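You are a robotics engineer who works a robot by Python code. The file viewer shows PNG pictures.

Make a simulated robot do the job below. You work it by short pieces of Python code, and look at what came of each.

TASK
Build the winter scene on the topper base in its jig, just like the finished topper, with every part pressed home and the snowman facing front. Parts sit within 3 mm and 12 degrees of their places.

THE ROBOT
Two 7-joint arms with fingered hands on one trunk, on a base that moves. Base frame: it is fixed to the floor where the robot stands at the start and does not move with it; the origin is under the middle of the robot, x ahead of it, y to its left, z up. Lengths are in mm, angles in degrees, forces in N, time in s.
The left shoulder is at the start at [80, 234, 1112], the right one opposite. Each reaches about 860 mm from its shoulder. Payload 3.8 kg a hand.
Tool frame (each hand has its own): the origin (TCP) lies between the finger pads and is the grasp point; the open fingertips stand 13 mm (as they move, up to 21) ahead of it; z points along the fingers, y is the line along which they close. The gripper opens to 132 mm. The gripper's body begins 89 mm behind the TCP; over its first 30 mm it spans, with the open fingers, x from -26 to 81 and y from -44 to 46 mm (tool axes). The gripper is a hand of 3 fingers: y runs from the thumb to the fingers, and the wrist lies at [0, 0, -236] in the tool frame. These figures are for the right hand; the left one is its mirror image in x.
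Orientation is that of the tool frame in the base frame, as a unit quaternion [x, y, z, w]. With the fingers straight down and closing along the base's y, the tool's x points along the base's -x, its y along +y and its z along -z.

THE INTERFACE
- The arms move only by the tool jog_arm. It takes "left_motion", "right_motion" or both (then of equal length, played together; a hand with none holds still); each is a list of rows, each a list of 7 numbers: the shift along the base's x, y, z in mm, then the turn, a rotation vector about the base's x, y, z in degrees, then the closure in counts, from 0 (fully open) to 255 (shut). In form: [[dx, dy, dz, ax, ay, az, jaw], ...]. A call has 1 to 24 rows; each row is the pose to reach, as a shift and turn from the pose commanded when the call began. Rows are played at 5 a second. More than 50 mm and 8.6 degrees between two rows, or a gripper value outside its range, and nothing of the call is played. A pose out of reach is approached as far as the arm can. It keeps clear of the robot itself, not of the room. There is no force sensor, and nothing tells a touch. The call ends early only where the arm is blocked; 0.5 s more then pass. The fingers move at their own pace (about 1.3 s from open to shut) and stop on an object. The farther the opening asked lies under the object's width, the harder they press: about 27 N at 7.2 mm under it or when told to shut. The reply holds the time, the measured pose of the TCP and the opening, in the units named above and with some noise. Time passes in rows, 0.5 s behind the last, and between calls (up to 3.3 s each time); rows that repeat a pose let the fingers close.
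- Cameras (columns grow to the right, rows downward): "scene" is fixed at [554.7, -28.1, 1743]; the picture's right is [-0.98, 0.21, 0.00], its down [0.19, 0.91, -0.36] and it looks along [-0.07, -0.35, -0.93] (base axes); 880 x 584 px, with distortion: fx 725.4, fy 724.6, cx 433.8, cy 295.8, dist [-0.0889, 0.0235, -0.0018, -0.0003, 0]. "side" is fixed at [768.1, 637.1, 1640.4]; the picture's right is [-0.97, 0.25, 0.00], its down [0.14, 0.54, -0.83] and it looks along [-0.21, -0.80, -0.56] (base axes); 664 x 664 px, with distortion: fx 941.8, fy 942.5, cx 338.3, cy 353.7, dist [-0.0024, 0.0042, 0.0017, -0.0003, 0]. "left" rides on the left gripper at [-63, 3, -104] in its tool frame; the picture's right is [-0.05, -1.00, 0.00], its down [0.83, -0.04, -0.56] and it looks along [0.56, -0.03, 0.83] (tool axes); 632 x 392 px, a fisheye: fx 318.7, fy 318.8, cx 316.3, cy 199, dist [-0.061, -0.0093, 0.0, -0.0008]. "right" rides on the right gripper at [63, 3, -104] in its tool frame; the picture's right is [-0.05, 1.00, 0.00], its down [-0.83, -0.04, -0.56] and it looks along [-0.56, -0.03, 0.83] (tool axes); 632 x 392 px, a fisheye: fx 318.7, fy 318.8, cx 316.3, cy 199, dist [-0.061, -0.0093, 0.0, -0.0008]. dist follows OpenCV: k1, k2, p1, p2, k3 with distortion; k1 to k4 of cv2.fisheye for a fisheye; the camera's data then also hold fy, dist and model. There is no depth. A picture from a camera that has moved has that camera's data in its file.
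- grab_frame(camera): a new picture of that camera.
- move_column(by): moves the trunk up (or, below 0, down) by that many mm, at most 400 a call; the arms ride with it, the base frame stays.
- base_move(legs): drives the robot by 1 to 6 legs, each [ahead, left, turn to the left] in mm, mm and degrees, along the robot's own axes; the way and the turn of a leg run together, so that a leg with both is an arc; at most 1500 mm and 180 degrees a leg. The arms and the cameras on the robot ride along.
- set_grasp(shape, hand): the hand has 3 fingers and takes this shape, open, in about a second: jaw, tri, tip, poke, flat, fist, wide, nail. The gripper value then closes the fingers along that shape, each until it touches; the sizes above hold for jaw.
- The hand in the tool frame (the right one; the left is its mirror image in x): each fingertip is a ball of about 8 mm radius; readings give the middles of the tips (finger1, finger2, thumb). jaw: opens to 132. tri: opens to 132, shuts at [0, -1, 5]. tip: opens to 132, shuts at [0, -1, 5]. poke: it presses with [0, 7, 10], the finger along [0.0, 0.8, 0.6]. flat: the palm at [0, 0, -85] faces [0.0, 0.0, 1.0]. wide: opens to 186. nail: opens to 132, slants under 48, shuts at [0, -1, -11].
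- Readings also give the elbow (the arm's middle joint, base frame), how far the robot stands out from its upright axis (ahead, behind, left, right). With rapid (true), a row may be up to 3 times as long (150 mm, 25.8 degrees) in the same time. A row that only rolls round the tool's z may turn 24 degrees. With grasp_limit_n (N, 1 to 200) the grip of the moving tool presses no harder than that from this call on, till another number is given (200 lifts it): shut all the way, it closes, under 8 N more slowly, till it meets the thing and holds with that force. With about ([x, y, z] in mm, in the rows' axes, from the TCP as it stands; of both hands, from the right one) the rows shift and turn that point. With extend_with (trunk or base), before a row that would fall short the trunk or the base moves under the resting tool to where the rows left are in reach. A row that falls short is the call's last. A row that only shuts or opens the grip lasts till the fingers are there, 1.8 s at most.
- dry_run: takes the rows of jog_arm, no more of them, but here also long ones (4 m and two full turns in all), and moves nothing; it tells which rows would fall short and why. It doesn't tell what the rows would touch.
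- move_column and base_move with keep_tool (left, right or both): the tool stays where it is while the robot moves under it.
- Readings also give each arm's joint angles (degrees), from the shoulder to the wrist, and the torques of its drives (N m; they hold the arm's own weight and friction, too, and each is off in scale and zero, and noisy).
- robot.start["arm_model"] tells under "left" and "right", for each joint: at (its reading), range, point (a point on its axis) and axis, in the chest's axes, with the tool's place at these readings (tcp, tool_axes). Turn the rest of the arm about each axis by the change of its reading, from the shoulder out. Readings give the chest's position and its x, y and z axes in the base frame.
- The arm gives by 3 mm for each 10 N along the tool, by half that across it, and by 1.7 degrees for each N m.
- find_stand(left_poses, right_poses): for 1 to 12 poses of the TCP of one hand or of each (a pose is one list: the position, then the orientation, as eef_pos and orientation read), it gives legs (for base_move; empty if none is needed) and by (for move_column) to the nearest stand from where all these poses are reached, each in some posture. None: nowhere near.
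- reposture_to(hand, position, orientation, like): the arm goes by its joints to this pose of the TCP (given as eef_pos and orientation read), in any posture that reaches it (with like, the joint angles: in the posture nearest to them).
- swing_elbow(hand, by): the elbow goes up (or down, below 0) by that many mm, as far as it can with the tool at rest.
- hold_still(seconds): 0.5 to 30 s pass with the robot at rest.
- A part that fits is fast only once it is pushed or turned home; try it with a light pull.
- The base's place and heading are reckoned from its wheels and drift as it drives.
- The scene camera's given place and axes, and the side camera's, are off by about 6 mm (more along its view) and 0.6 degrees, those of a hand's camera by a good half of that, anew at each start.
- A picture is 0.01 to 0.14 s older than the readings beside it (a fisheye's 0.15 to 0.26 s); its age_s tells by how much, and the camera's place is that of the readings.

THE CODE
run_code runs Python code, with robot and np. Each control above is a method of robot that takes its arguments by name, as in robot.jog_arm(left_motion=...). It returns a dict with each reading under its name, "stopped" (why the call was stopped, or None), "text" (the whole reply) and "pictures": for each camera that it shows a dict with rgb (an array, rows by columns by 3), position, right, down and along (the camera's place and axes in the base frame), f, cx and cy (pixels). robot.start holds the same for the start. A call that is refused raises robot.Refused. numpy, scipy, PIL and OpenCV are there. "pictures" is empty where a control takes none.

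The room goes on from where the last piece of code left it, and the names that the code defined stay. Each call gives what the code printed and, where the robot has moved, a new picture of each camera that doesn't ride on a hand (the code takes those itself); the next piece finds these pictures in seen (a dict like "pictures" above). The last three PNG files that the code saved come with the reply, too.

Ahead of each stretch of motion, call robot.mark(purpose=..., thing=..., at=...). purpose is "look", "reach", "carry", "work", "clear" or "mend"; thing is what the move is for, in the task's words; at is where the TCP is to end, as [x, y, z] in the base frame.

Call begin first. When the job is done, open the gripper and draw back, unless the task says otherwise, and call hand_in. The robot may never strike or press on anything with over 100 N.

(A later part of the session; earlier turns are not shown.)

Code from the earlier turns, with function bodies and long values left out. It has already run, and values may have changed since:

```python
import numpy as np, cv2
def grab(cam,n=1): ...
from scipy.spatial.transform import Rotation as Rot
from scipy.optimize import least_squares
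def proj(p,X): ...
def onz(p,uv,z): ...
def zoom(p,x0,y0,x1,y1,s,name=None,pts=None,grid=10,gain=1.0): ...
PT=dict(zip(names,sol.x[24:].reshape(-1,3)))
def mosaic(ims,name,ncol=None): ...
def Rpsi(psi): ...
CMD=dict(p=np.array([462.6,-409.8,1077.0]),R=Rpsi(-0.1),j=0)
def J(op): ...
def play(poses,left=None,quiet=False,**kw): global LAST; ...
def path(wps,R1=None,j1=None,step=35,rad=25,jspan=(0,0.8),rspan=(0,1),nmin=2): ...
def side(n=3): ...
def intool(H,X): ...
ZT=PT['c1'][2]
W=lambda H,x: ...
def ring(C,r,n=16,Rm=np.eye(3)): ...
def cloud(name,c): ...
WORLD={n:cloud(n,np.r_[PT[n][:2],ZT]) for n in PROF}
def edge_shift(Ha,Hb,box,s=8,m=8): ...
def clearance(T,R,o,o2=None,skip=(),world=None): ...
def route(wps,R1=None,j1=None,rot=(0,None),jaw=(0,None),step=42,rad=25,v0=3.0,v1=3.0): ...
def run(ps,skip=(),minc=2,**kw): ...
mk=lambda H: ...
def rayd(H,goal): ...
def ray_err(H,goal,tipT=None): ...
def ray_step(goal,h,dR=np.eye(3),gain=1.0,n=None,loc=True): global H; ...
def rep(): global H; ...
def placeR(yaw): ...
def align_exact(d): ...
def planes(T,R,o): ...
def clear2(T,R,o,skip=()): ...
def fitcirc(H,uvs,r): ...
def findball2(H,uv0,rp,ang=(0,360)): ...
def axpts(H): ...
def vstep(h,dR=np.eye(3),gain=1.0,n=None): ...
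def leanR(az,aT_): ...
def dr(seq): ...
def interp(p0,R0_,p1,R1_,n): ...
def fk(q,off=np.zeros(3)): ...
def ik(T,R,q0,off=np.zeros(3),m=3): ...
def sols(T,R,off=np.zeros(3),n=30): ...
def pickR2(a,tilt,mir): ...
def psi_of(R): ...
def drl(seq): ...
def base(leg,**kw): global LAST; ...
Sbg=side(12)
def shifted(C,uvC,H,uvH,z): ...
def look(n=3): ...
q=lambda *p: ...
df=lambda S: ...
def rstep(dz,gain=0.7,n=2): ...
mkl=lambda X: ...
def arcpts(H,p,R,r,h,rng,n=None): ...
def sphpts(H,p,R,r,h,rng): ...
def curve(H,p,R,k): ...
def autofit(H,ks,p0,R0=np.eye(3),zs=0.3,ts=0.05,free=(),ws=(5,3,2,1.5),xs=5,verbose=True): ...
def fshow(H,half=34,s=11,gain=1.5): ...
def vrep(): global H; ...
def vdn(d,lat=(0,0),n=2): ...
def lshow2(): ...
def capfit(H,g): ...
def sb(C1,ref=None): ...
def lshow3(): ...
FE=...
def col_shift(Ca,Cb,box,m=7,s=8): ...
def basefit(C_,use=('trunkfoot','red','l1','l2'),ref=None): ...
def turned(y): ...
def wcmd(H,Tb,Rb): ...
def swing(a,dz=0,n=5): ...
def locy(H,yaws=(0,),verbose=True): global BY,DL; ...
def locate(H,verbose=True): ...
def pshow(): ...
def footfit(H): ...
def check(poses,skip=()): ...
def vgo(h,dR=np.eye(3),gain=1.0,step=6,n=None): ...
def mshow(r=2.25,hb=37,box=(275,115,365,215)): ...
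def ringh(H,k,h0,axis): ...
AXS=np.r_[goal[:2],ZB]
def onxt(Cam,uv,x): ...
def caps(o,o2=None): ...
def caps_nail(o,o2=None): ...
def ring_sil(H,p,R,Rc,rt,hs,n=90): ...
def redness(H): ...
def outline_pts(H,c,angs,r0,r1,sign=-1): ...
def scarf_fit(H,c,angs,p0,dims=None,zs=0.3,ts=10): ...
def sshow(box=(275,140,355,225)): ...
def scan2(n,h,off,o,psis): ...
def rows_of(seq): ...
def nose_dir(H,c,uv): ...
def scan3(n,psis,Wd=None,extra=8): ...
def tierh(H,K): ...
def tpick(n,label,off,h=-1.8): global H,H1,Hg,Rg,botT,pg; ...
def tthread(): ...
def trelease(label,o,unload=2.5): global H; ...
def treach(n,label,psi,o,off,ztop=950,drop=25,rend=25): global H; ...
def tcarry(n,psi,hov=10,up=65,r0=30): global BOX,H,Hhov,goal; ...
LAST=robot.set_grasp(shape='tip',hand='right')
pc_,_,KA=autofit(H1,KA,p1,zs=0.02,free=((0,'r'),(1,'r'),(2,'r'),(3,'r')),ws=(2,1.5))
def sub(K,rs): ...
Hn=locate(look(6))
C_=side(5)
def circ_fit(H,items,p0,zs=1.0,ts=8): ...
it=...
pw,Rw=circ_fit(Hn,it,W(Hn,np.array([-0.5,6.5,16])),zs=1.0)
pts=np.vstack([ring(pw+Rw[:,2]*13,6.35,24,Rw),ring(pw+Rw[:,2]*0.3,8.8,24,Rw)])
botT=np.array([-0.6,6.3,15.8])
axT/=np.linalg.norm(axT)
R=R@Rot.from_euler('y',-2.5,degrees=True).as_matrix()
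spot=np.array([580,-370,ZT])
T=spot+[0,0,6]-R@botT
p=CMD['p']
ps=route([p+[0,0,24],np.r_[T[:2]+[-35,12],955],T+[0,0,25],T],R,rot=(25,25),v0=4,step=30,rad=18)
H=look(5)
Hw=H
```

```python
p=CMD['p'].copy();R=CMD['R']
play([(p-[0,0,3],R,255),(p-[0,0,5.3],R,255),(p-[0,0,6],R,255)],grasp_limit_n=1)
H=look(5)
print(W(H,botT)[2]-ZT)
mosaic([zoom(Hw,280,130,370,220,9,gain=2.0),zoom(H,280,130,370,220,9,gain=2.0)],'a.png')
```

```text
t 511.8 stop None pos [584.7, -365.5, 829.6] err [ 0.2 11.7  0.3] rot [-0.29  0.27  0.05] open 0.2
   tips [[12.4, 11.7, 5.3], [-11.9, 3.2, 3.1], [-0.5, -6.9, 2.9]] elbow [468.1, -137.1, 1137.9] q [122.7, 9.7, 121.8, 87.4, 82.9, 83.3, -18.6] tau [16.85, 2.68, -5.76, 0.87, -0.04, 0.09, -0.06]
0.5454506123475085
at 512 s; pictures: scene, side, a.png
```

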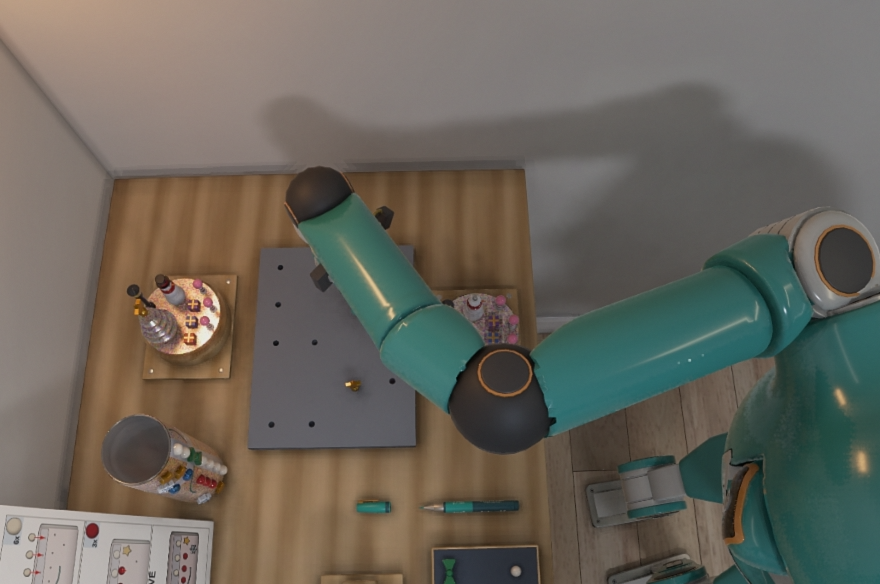

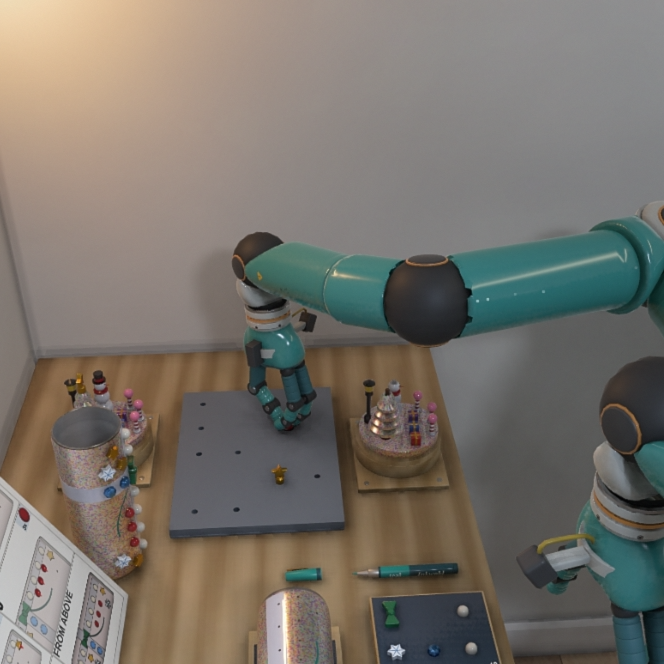

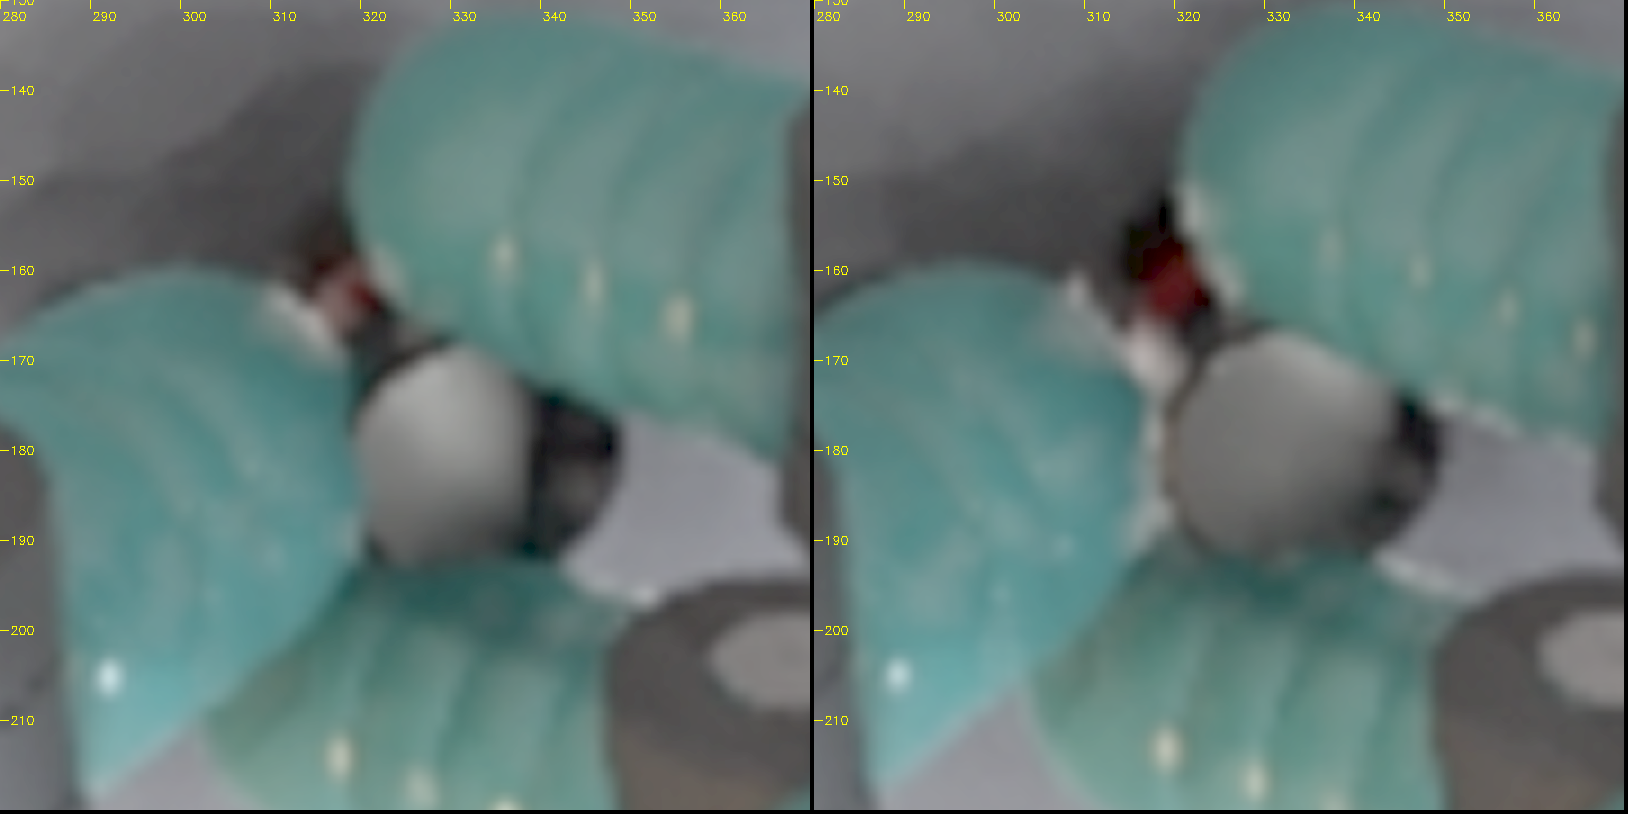

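```python
Hw2=H;p=CMD['p'].copy();R=CMD['R'];yh=R[:,1]*[1,1,0];yh/=np.linalg.norm(yh)
play([(p-[0,0,2.5],R,255),(p-[0,0,2.5]-yh*2,R,255),(p-[0,0,2.5]-yh*5,R,255),(p-[0,0,2.5]-yh*7,R,255)])
H=look(5)
print(W(H,botT)[2]-ZT,(H['T']-Hw2['T'])@yh)
mosaic([zoom(Hw2,280,125,380,225,8,gain=2.0),zoom(H,280,125,380,225,8,gain=2.0)],'a.png')
```

```text
t 513.0 stop None pos [590.3, -371.3, 829.3] err [ 1.3 11.3  2.5] rot [-0.32  0.38  0.06] open 0.2
   tips [[12.4, 11.7, 5.3], [-11.2, 3.8, 3.5], [0.4, -5.0, 2.8]] elbow [468.1, -146.2, 1137.0] q [123.1, 11.6, 122.6, 85.3, 81.4, 82.8, -17.7] tau [14.24, 3.3, -4.33, 0.47, 0.43, -0.73, -0.16]
0.2343026304235991 -8.768857784453928
at 513 s; pictures: scene, side, a.png
```

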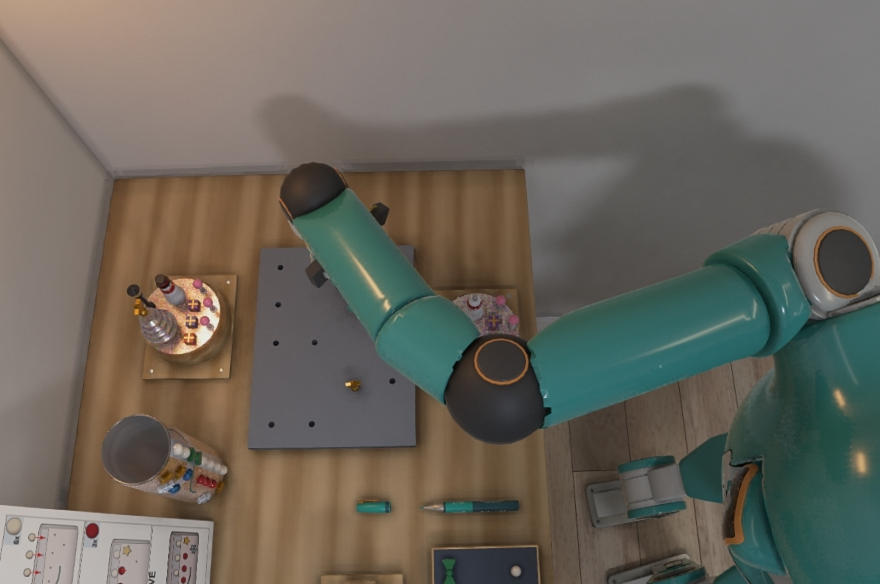

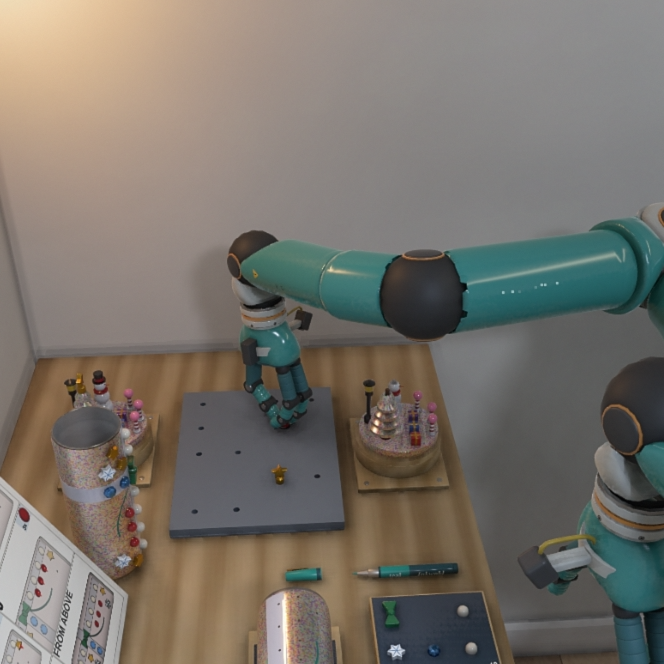

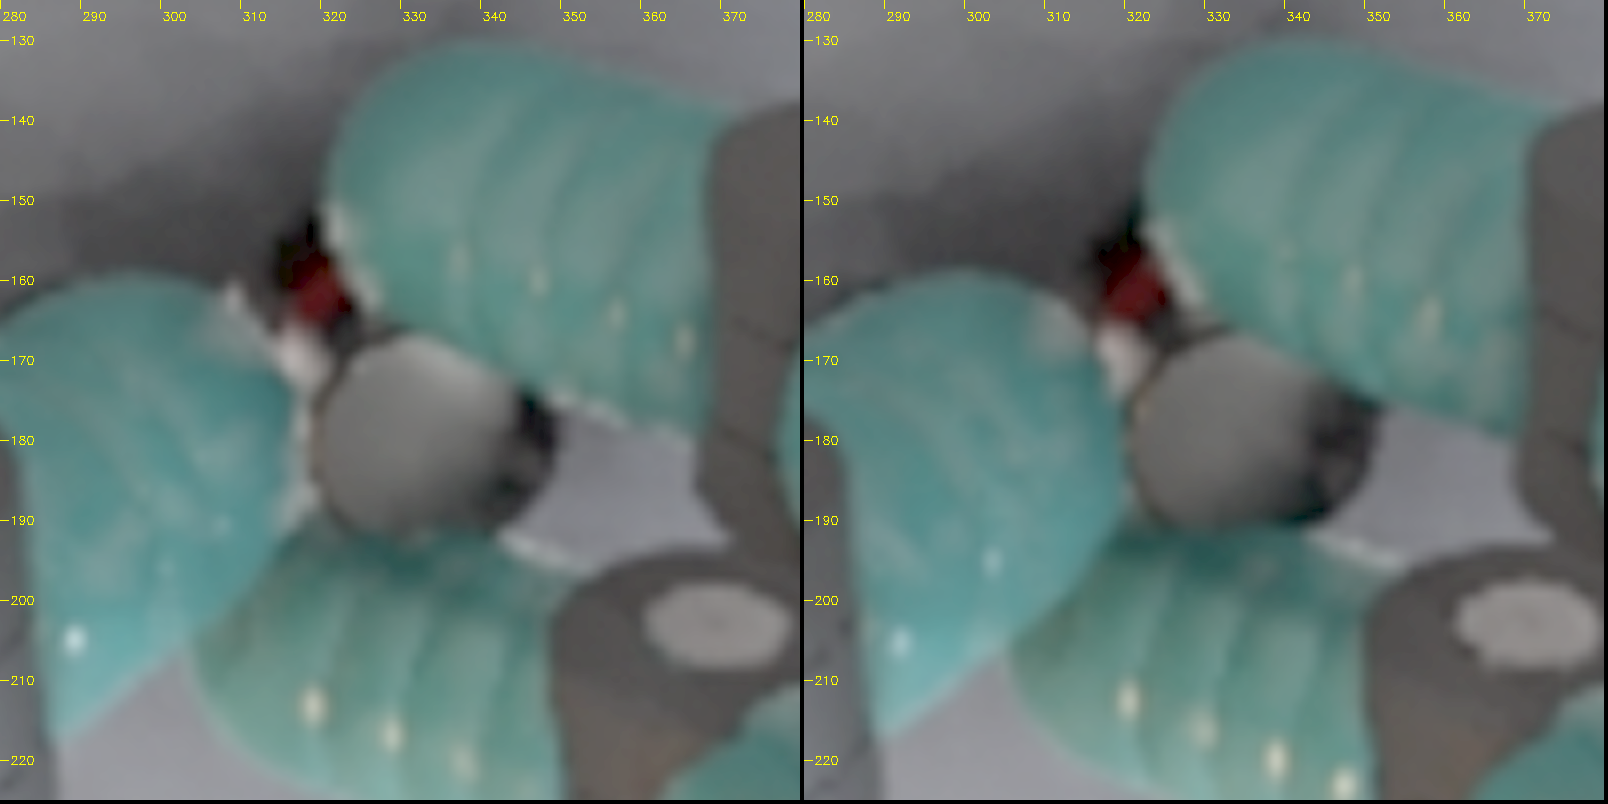

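```python
Hw3=H;p=CMD['p']+[0,0,1.8]+yh*0.6;R=CMD['R']
play([(p,R,255),(p,R,255),(p,R,255)],grasp_limit_n=200)
H=look(5)
mosaic([zoom(Hw3,280,125,380,225,8,gain=2.0),zoom(H,280,125,380,225,8,gain=2.0)],'a.png')
```

```text
t 514.0 stop None pos [589.6, -372.4, 830.0] err [1.  9.8 1.4] rot [-0.29  0.27  0.05] open 0.0
   tips [[11.9, -4.5, -0.4], [-11.7, -6.9, -0.9], [0.5, 8.6, -5.6]] elbow [472.1, -147.5, 1139.1] q [123.1, 11.5, 122.7, 85.8, 81.7, 82.6, -18.1] tau [17.53, 2.41, -6.0, 0.64, 0.03, 0.1, -0.1]
at 515 s; pictures: scene, side, a.png
```

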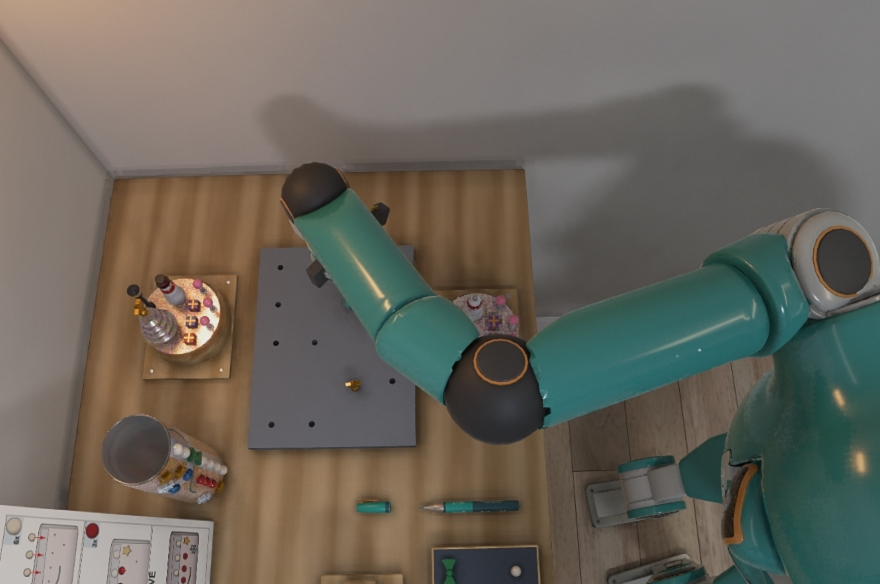

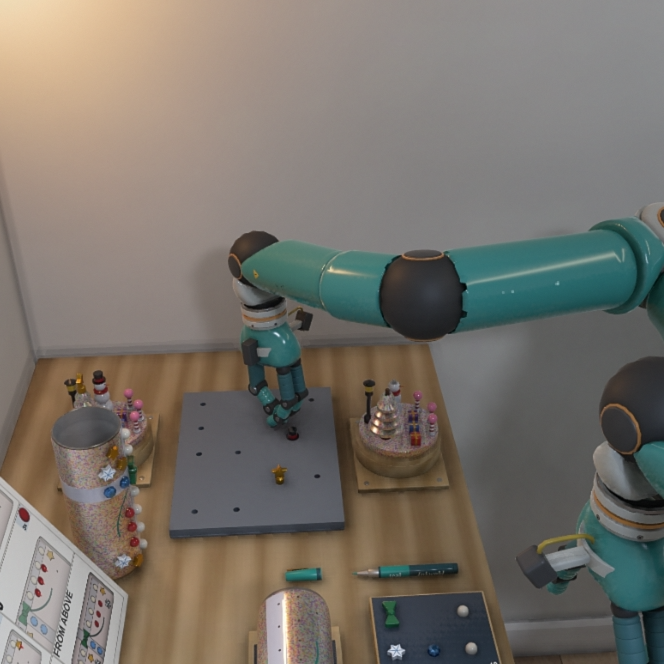

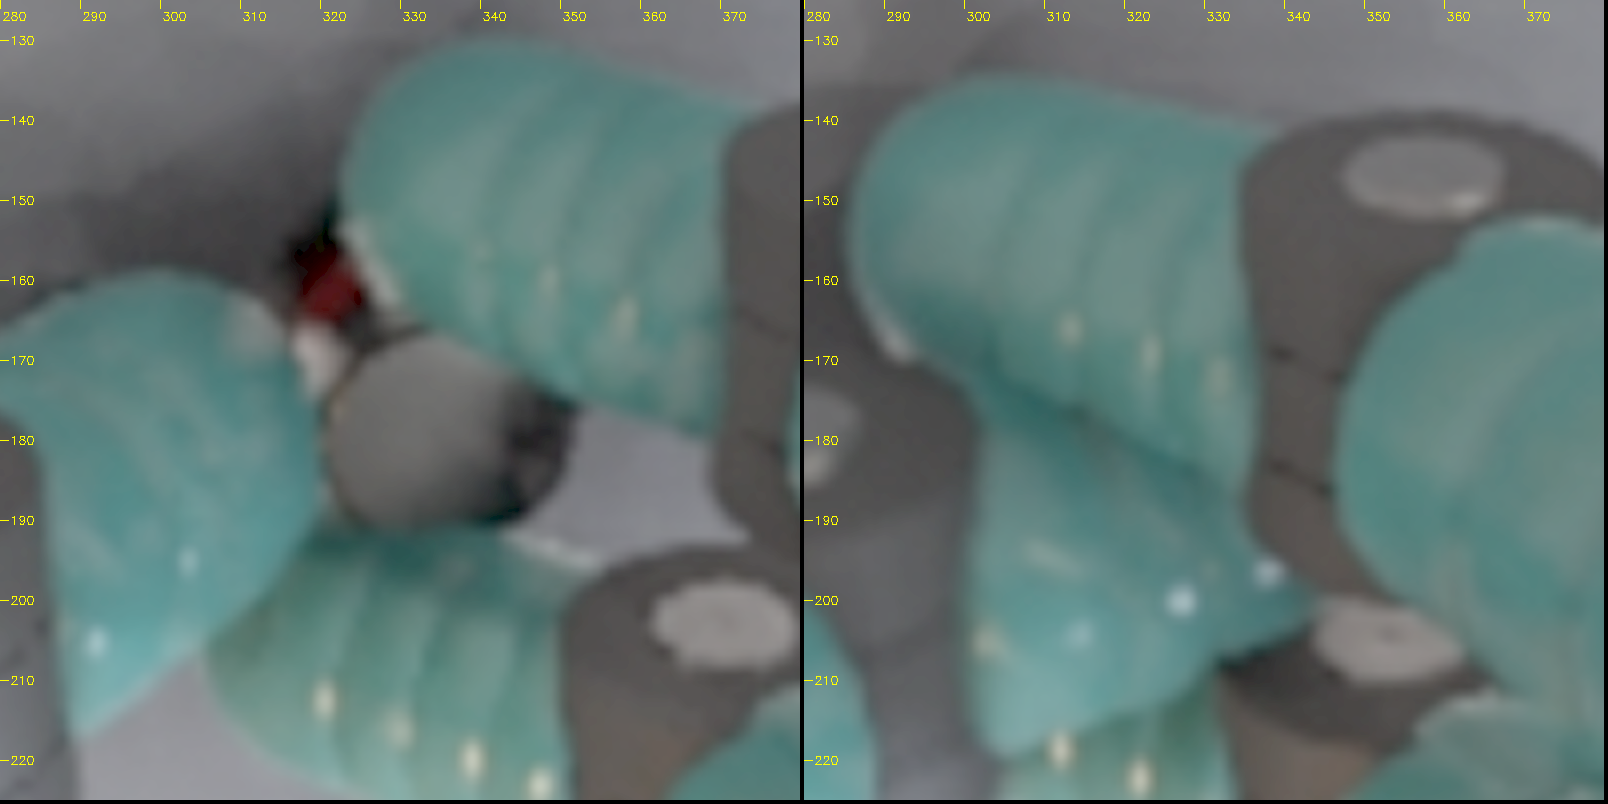

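```python
C_=side(6)
Ch0=zoom(Sbg,228,419,258,449,22,gain=1.6)
d=np.array(col_shift(Sbg,C_,FE['red'][1]))
import scipy.ndimage as ndi
tm=Sbg['rgb'][424:443,235:252].astype(np.float32)
u0,v0=proj(C_,np.r_[642.5,-365.3,ZT+4])[0]
up=lambda a:cv2.resize(a,None,fx=8,fy=8,interpolation=cv2.INTER_CUBIC)
cc=cv2.matchTemplate(up(C_['rgb'][415:455,275:310].astype(np.float32)),up(tm[6:]),cv2.TM_CCOEFF_NORMED);iy,ix=np.unravel_index(cc.argmax(),cc.shape)
du,dv=275+ix/8-235,415+iy/8-430;print(du,dv,cc.max())
Xh=onz(C_,np.array([u0+du,v0+dv]),ZT+4)[0];print(Xh,intool(H,np.r_[Xh[:2],ZT]))
mosaic([Ch0,zoom(C_,272,412,312,452,18,gain=1.6)],'a.png')
```

```text
49.0 -0.5 0.9045488
[ 576.88927711 -349.34501889  818.60379468] [[-11.68966643  30.06728493  19.88512082]]
at 518 s; pictures: a.png
```

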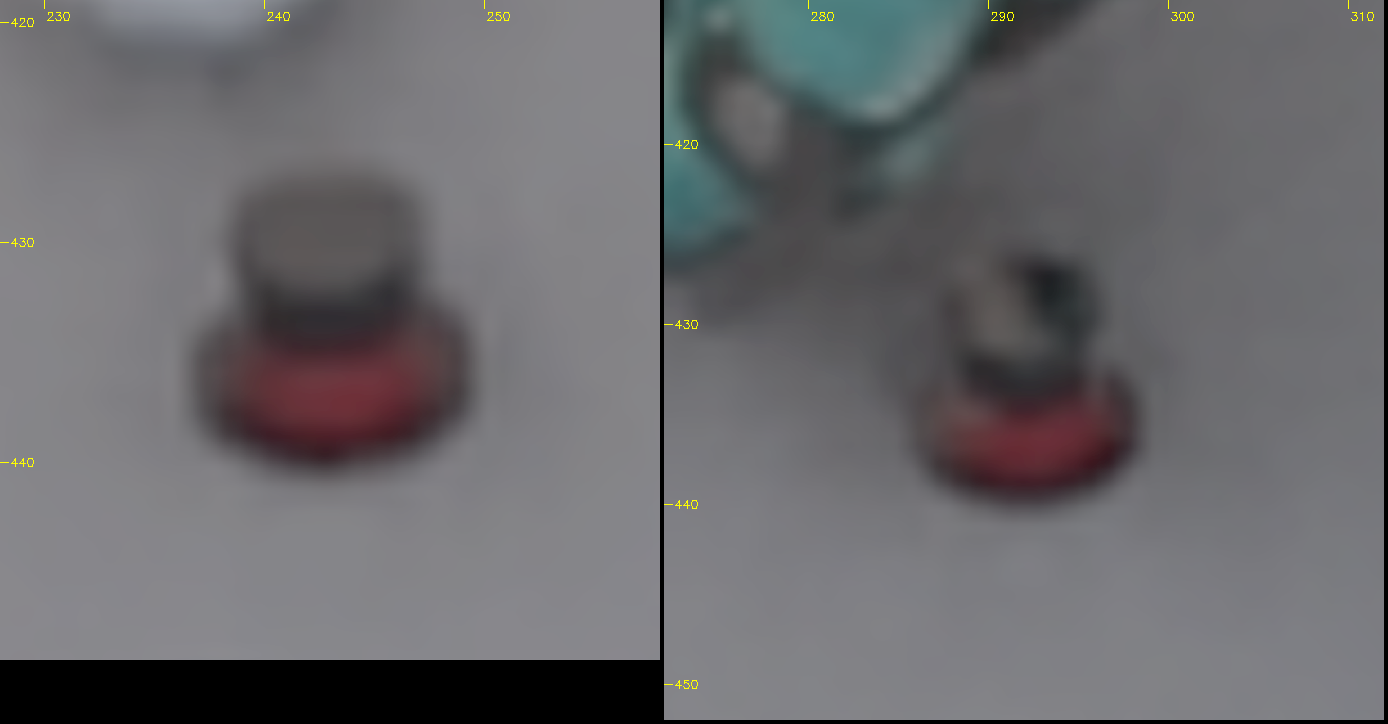

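```python
PT['hat']=np.r_[Xh[:2],ZT+13];WORLD['hat']=cloud('hat',np.r_[Xh[:2],ZT])
RX=Rot.from_euler('x',-5,degrees=True).as_matrix()
Rt_=Rpsi(40)@RX;print('thumb vs finger height',(Rt_@np.array([0,-20,0]))[2])
RX=RX if (Rt_@np.array([0,-20,0]))[2]<0 else RX.T
for psi in list(range(15,70,5))+list(range(100,186,15)):
    R=Rpsi(psi)@RX;d=np.array([0,0,11])-R@[0,3,4.8]
    print(psi,[min(clearance(AXS+[0,0,54+z]+d,R,o,skip=('sball','mid','scarf','head')) for z in(-3,0,6,12,20)) for o in(3,14)],clearance(np.r_[PT['hat'][:2],ZT]+d,R,16,skip=('hat',)))
print(LAST['right_fingertips'])
```

```text
thumb vs finger height -1.7431148549531637
15 [(9.8, 'T5'), (7.6, 'T5')] (43.6, 'star')
20 [(10.7, 'T5'), (9.3, 'T5')] (44.6, 'star')
25 [(11.8, 'lhead'), (11.2, 'T5')] (45.9, 'star')
30 [(12.9, 'lhead'), (12.6, 'T5')] (47.4, 'star')
35 [(13.9, 'lhead'), (13.7, 'T5')] (49.2, 'star')
40 [(14.9, 'lhead'), (14.6, 'T4')] (51.2, 'star')
45 [(13.6, 'lhead'), (13.1, 'lhead')] (51.1, 'lhead')
50 [(12.2, 'lhead'), (11.4, 'lhead')] (50.4, 'post')
55 [(10.8, 'lhead'), (9.6, 'lhead')] (50.3, 'post')
60 [(9.3, 'lhead'), (7.8, 'lhead')] (50.7, 'lhead')
65 [(8.0, 'lhead'), (6.0, 'lhead')] (51.5, 'post')
100 [(2.6, 'lhead'), (-1.5, 'lhead')] (51.7, 'lhead')
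115 [(3.6, 'lhead'), (0.0, 'lhead')] (50.7, 'star')
130 [(6.6, 'lhead'), (4.1, 'lhead')] (39.9, 'star')
145 [(5.7, 'T5'), (2.4, 'T5')] (32.5, 'star')
160 [(5.4, 'T5'), (2.1, 'T5')] (30.3, 'star')
175 [(8.8, 'T5'), (6.4, 'T5')] (33.5, 'star')
[[11.9, -4.5, -0.4], [-11.7, -6.9, -0.9], [0.5, 8.6, -5.6]]
at 518 s; pictures: none, as the robot has not moved
```

```python
R=Rpsi(38)@RX;gp=np.array([0,3.0,4.8])
T=np.r_[PT['hat'][:2],ZT+11+17]-R@gp;p=CMD['p']
robot.mark(purpose="mend",thing="snowman hat",at=(T-[0,0,17]).round(1).tolist())
ps=path([p+[0,0,20],T],R,J(17),step=12,rad=10,jspan=(0.15,0.6),rspan=(0.3,1),nmin=6)
play(ps,grasp_limit_n=8)
H=look(5)
pa,_,_=autofit(H,KA,np.r_[PT['hat'][:2],ZT],zs=0.02,ws=(6,4,3,2,1.5))
mosaic(fshow(H,45,9,1.6),'a.png')
```

```text
t 520.2 stop None pos [579.7, -340.9, 847.8] err [ 0.7 11.1  0.7] rot [-0.17  0.05 -0.14] open 11.5
   tips [[11.9, 9.9, 2.3], [-12.0, 9.7, 3.3], [0.1, -8.3, 0.6]] elbow [461.4, -97.6, 1150.4] q [127.0, 3.5, 121.4, 94.1, 81.8, 81.0, -15.7] tau [16.65, 3.2, -6.25, 0.38, -0.11, 0.1, -0.05]
base [ 576.33 -349.65  814.6 ] axis [-0. -0.  1.] rms 1.11  tool [ 0.69 -0.04 32.48]
at 520 s; pictures: scene, side, a.png
```

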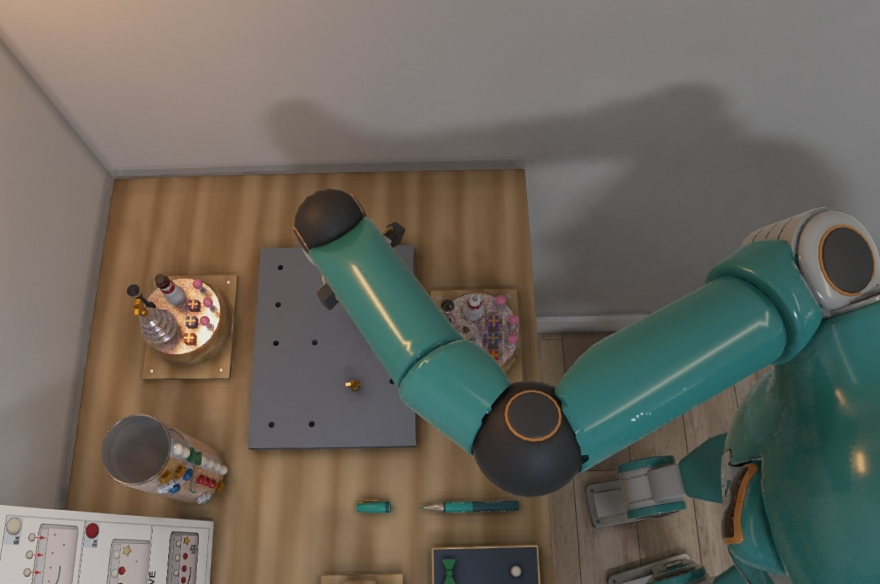

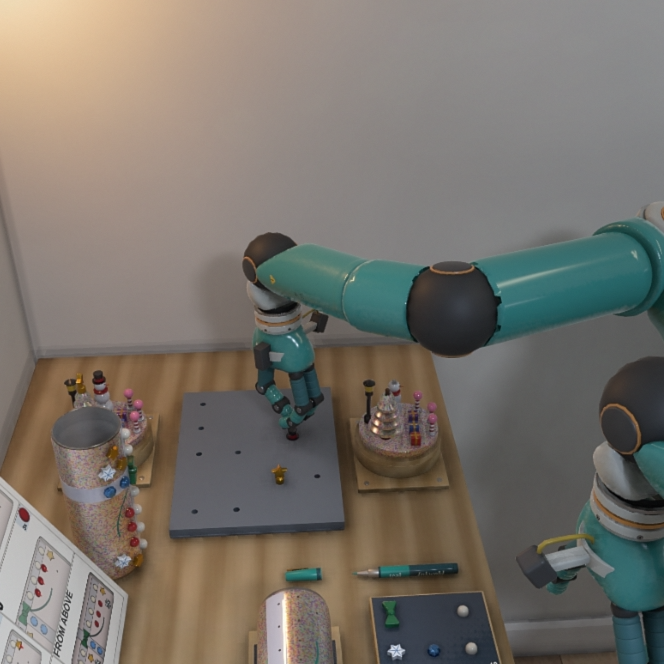

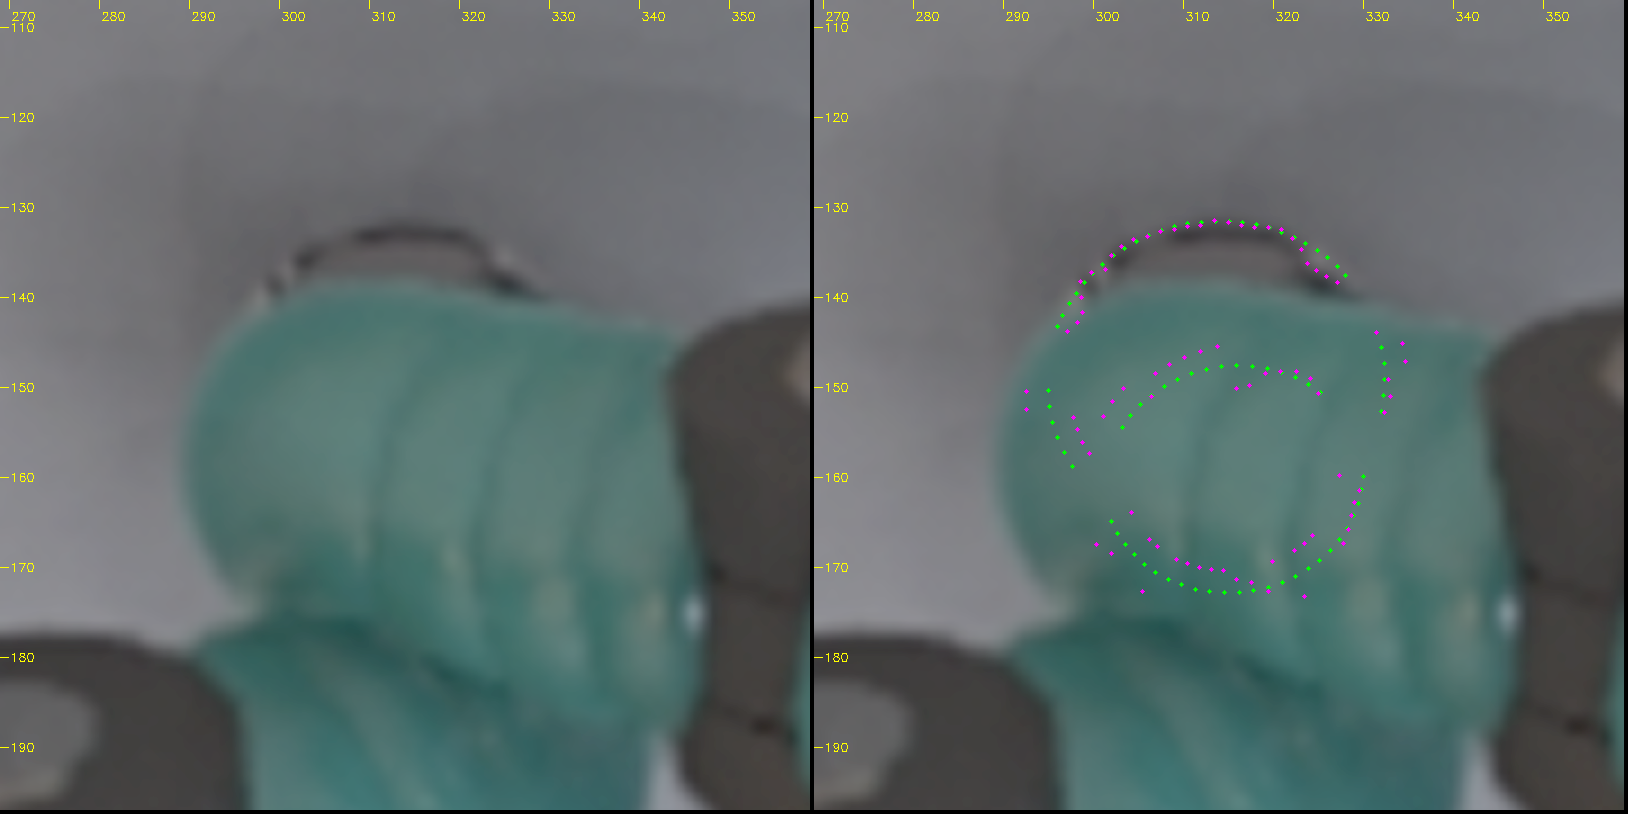

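```python
H=look(5);r=grab('right')['reading'];print(r.get('time_s'),r.get('right_fingertips'),r.get('right_opening'))
zoom(H,270,110,370,210,9,'a.png',gain=1.6);
```

```text
None None None
at 520 s; pictures: a.png
```

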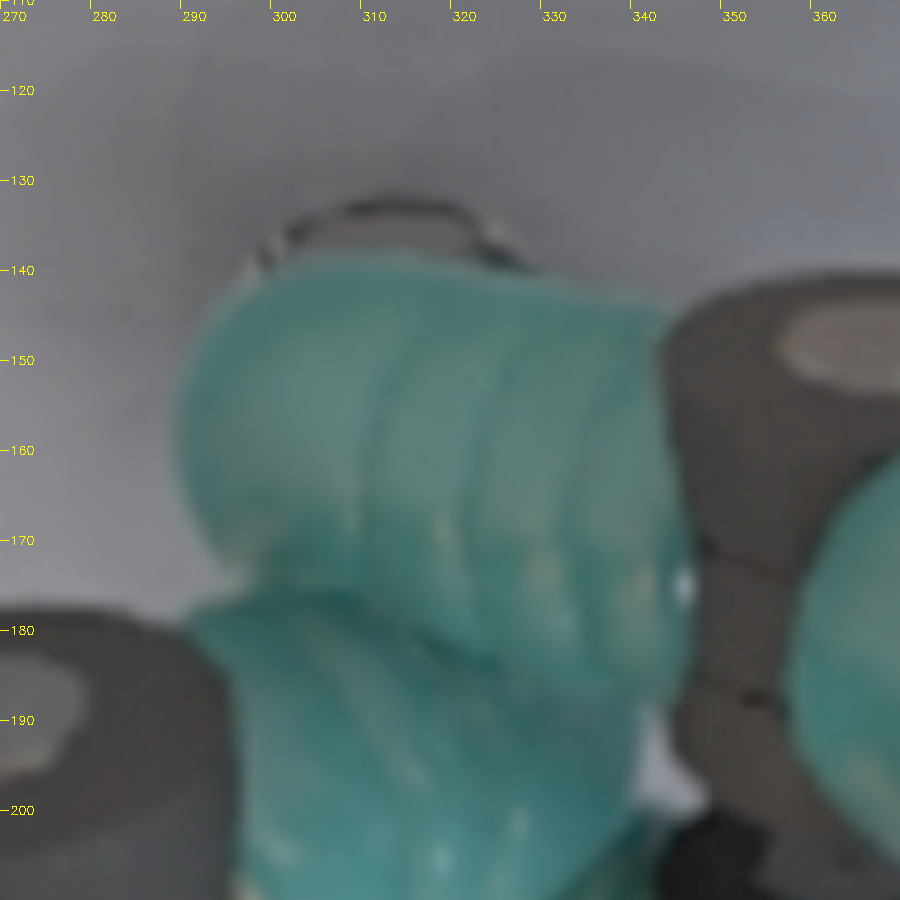

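```python
play([(CMD['p']-[0,0,1],CMD['R'],J(21)),(CMD['p']-[0,0,2],CMD['R'],J(21))])
H=look(5)
pa,_,_=autofit(H,KA,pa,zs=0.02,ws=(5,3,2,1.5))
mosaic(fshow(H,45,9,1.6),'a.png')
```

```text
t 520.9 stop None pos [580.0, -342.0, 845.1] err [ 1. 10. -0.] rot [-0.13 -0.06 -0.15] open 20.1
   tips [[11.9, 17.6, 4.9], [-11.9, 17.6, 4.5], [0.3, -20.5, 2.9]] elbow [457.6, -98.3, 1148.9] q [126.8, 3.5, 121.4, 94.0, 81.9, 81.0, -15.7] tau [16.68, 3.2, -6.11, 0.66, 0.09, -0.03, -0.12]
base [ 576.95 -350.54  814.6 ] axis [0. 0. 1.] rms 0.55  tool [ 0.51 -0.16 30.99]
at 521 s; pictures: scene, side, a.png
```

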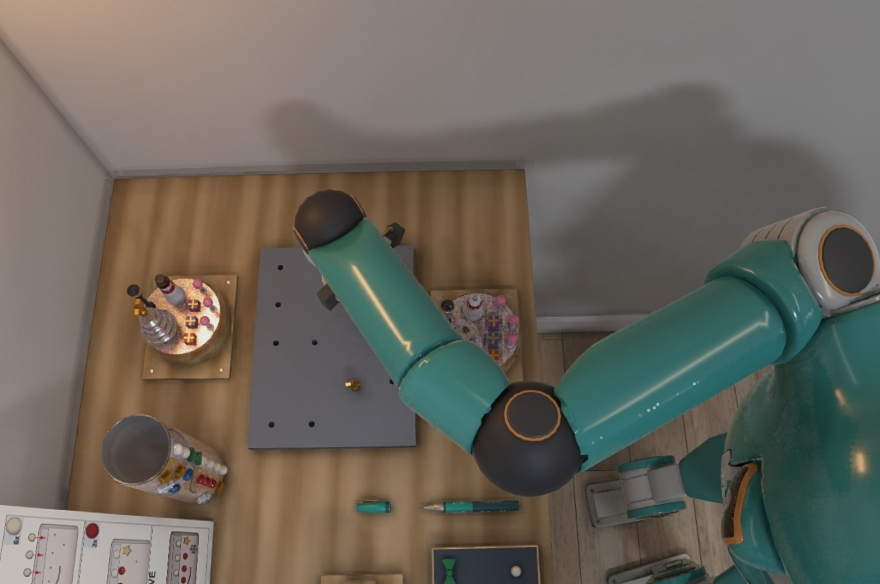

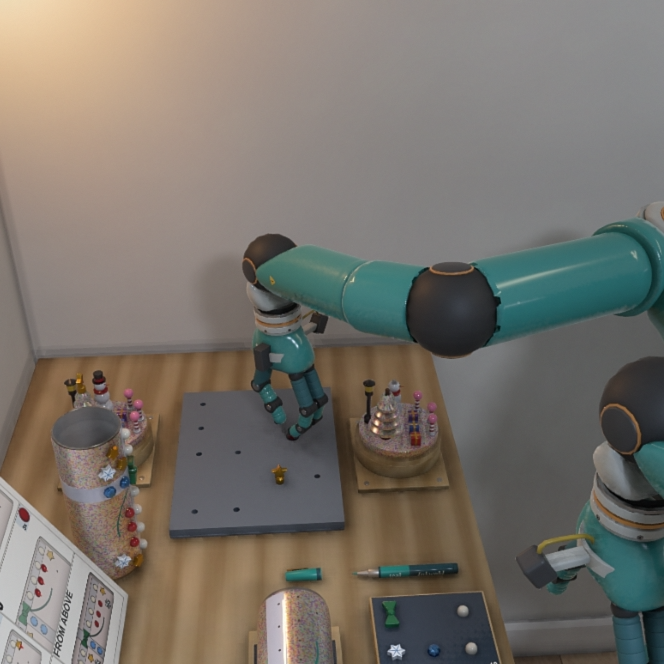

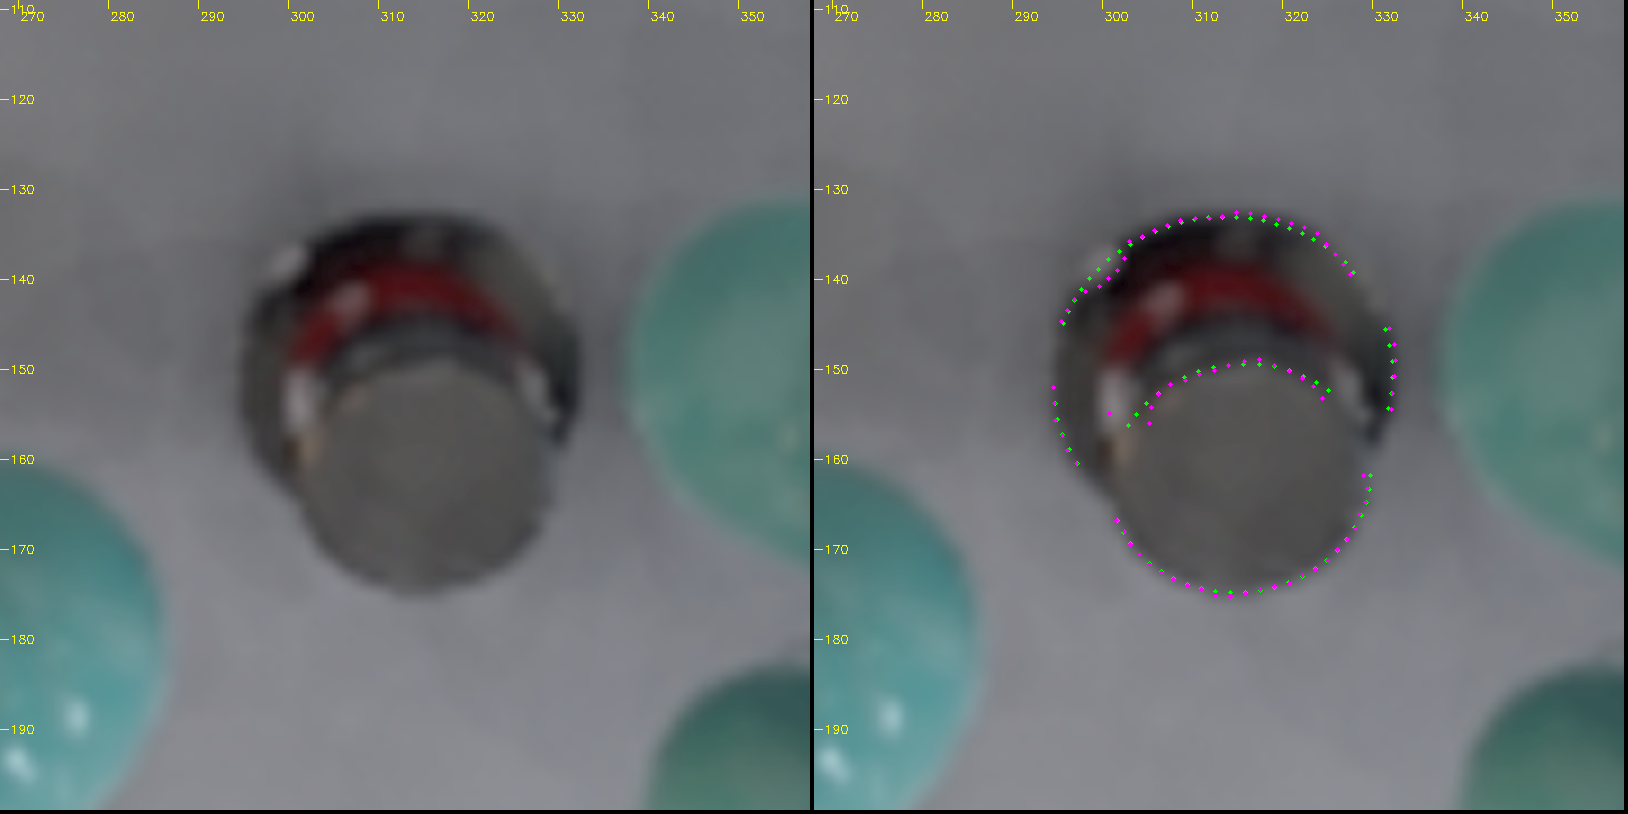

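```python
R=CMD['R'];Tg=pa+[0,0,10.7]-H['R']@gp;pc=H['cmd']['p']+(Tg-H['T']);pc[2]=Tg[2]
play(path([pc+[0,0,6],pc],R,J(12),step=6,rad=3,nmin=4,jspan=(0,0.4)))
H=look(5);H1=H
p1,_,_=autofit(H,KA,pa,zs=0.3,ws=(4,3,2,1.5));print(intool(H,p1+[0,0,11]))
mosaic(fshow(H,45,9,1.6),'a.png')
```

```text
t 522.2 stop None pos [579.8, -341.5, 829.6] err [ 0.7 11.6 -0.2] rot [-0.13 -0.07 -0.04] open 12.6
   tips [[12.4, 12.1, 4.0], [-11.1, 10.7, 4.0], [0.4, -11.3, 1.9]] elbow [458.3, -100.9, 1140.1] q [125.3, 3.4, 122.2, 93.6, 83.3, 79.9, -15.9] tau [16.75, 2.8, -5.97, 0.68, 0.08, -0.03, -0.11]
base [ 577.29 -349.54  814.4 ] axis [-0. -0.  1.] rms 1.13  tool [-0.26  0.87 15.7 ]
[[-0.24008923  1.81897406  4.74156526]]
at 523 s; pictures: scene, side, a.png
```

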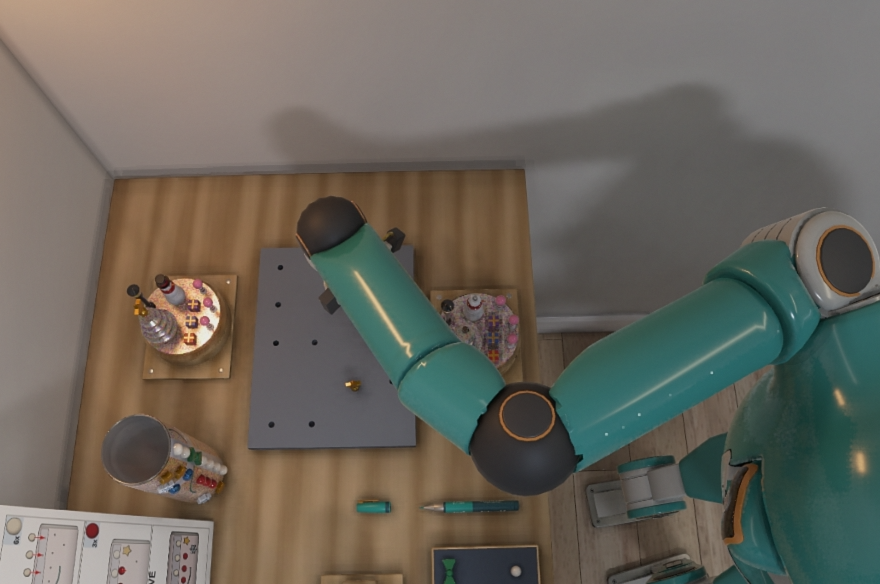

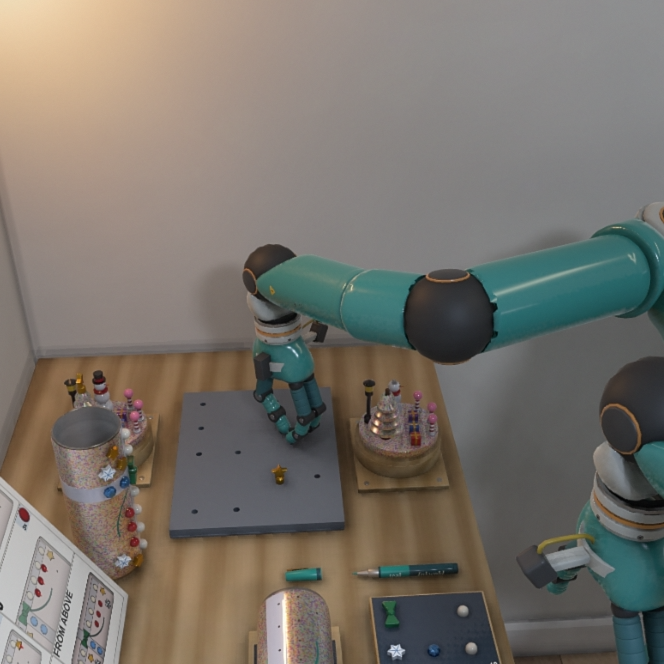

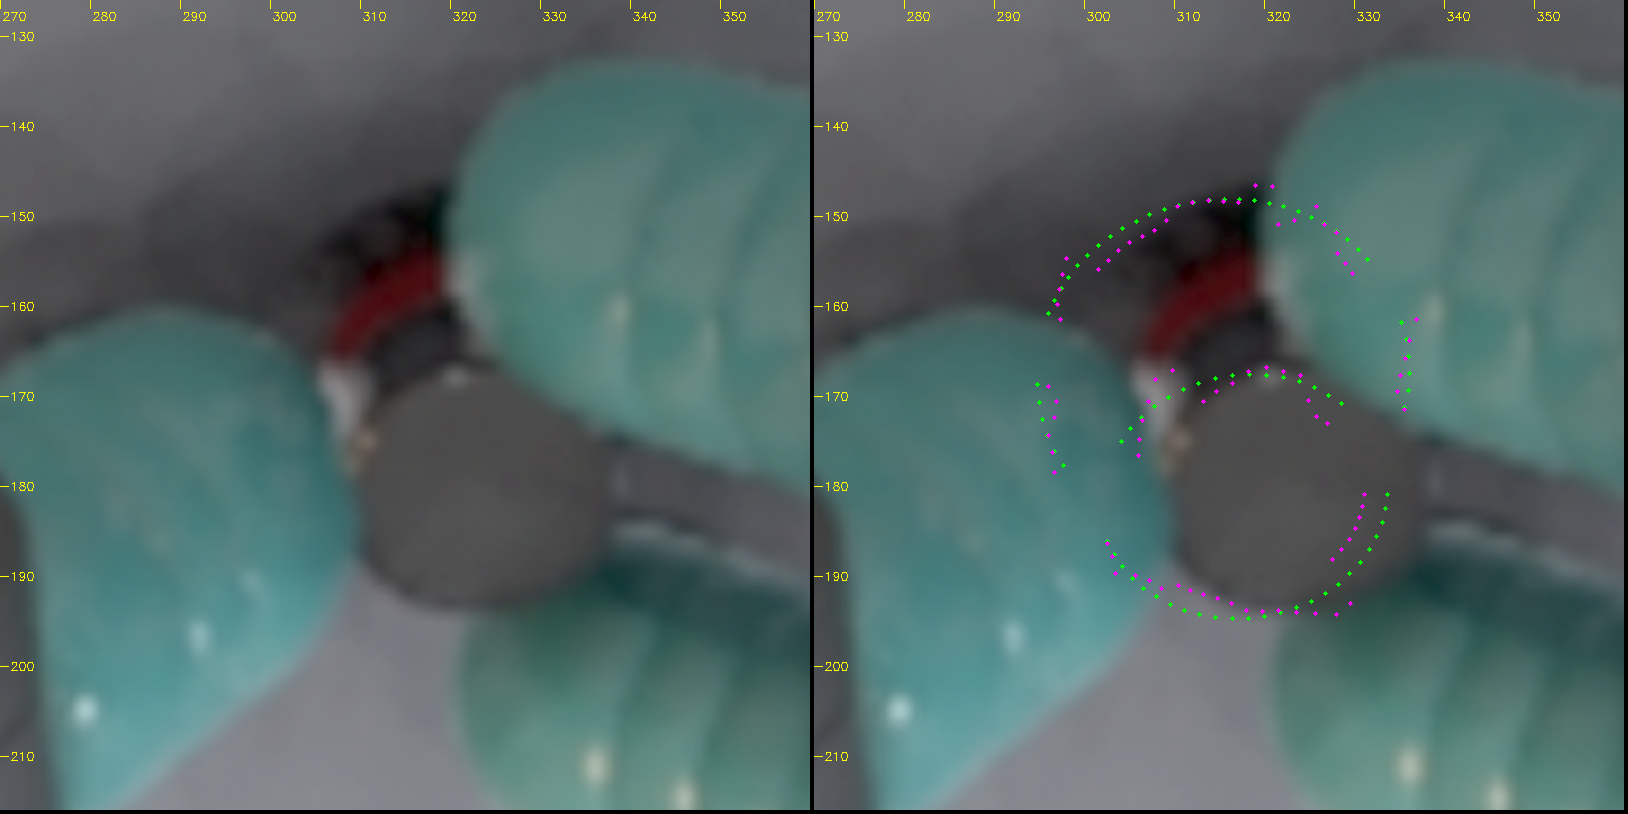

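```python
p=CMD['p']-[0,0,1.8];R=CMD['R']
play([(p,R,CMD['j']),(p,R,CMD['j'])],grasp_limit_n=2)
H2=look(5)
mosaic([zoom(X,285,135,355,210,10,gain=1.7) for X in(H1,H2)],'a.png')
```

```text
t 523.2 stop None pos [579.9, -342.1, 831.5] err [ 0.8 11.   3.5] rot [-0.46 -0.17 -0.25] open 11.4
   tips [[11.8, 14.3, 4.9], [-11.3, 14.0, 5.3], [-0.1, -14.6, 3.6]] elbow [459.2, -97.6, 1141.0] q [125.4, 3.3, 122.1, 93.8, 83.3, 79.8, -15.9] tau [14.76, 2.25, -4.33, 1.19, 0.12, -0.21, -0.1]
at 523 s; pictures: scene, side, a.png
```

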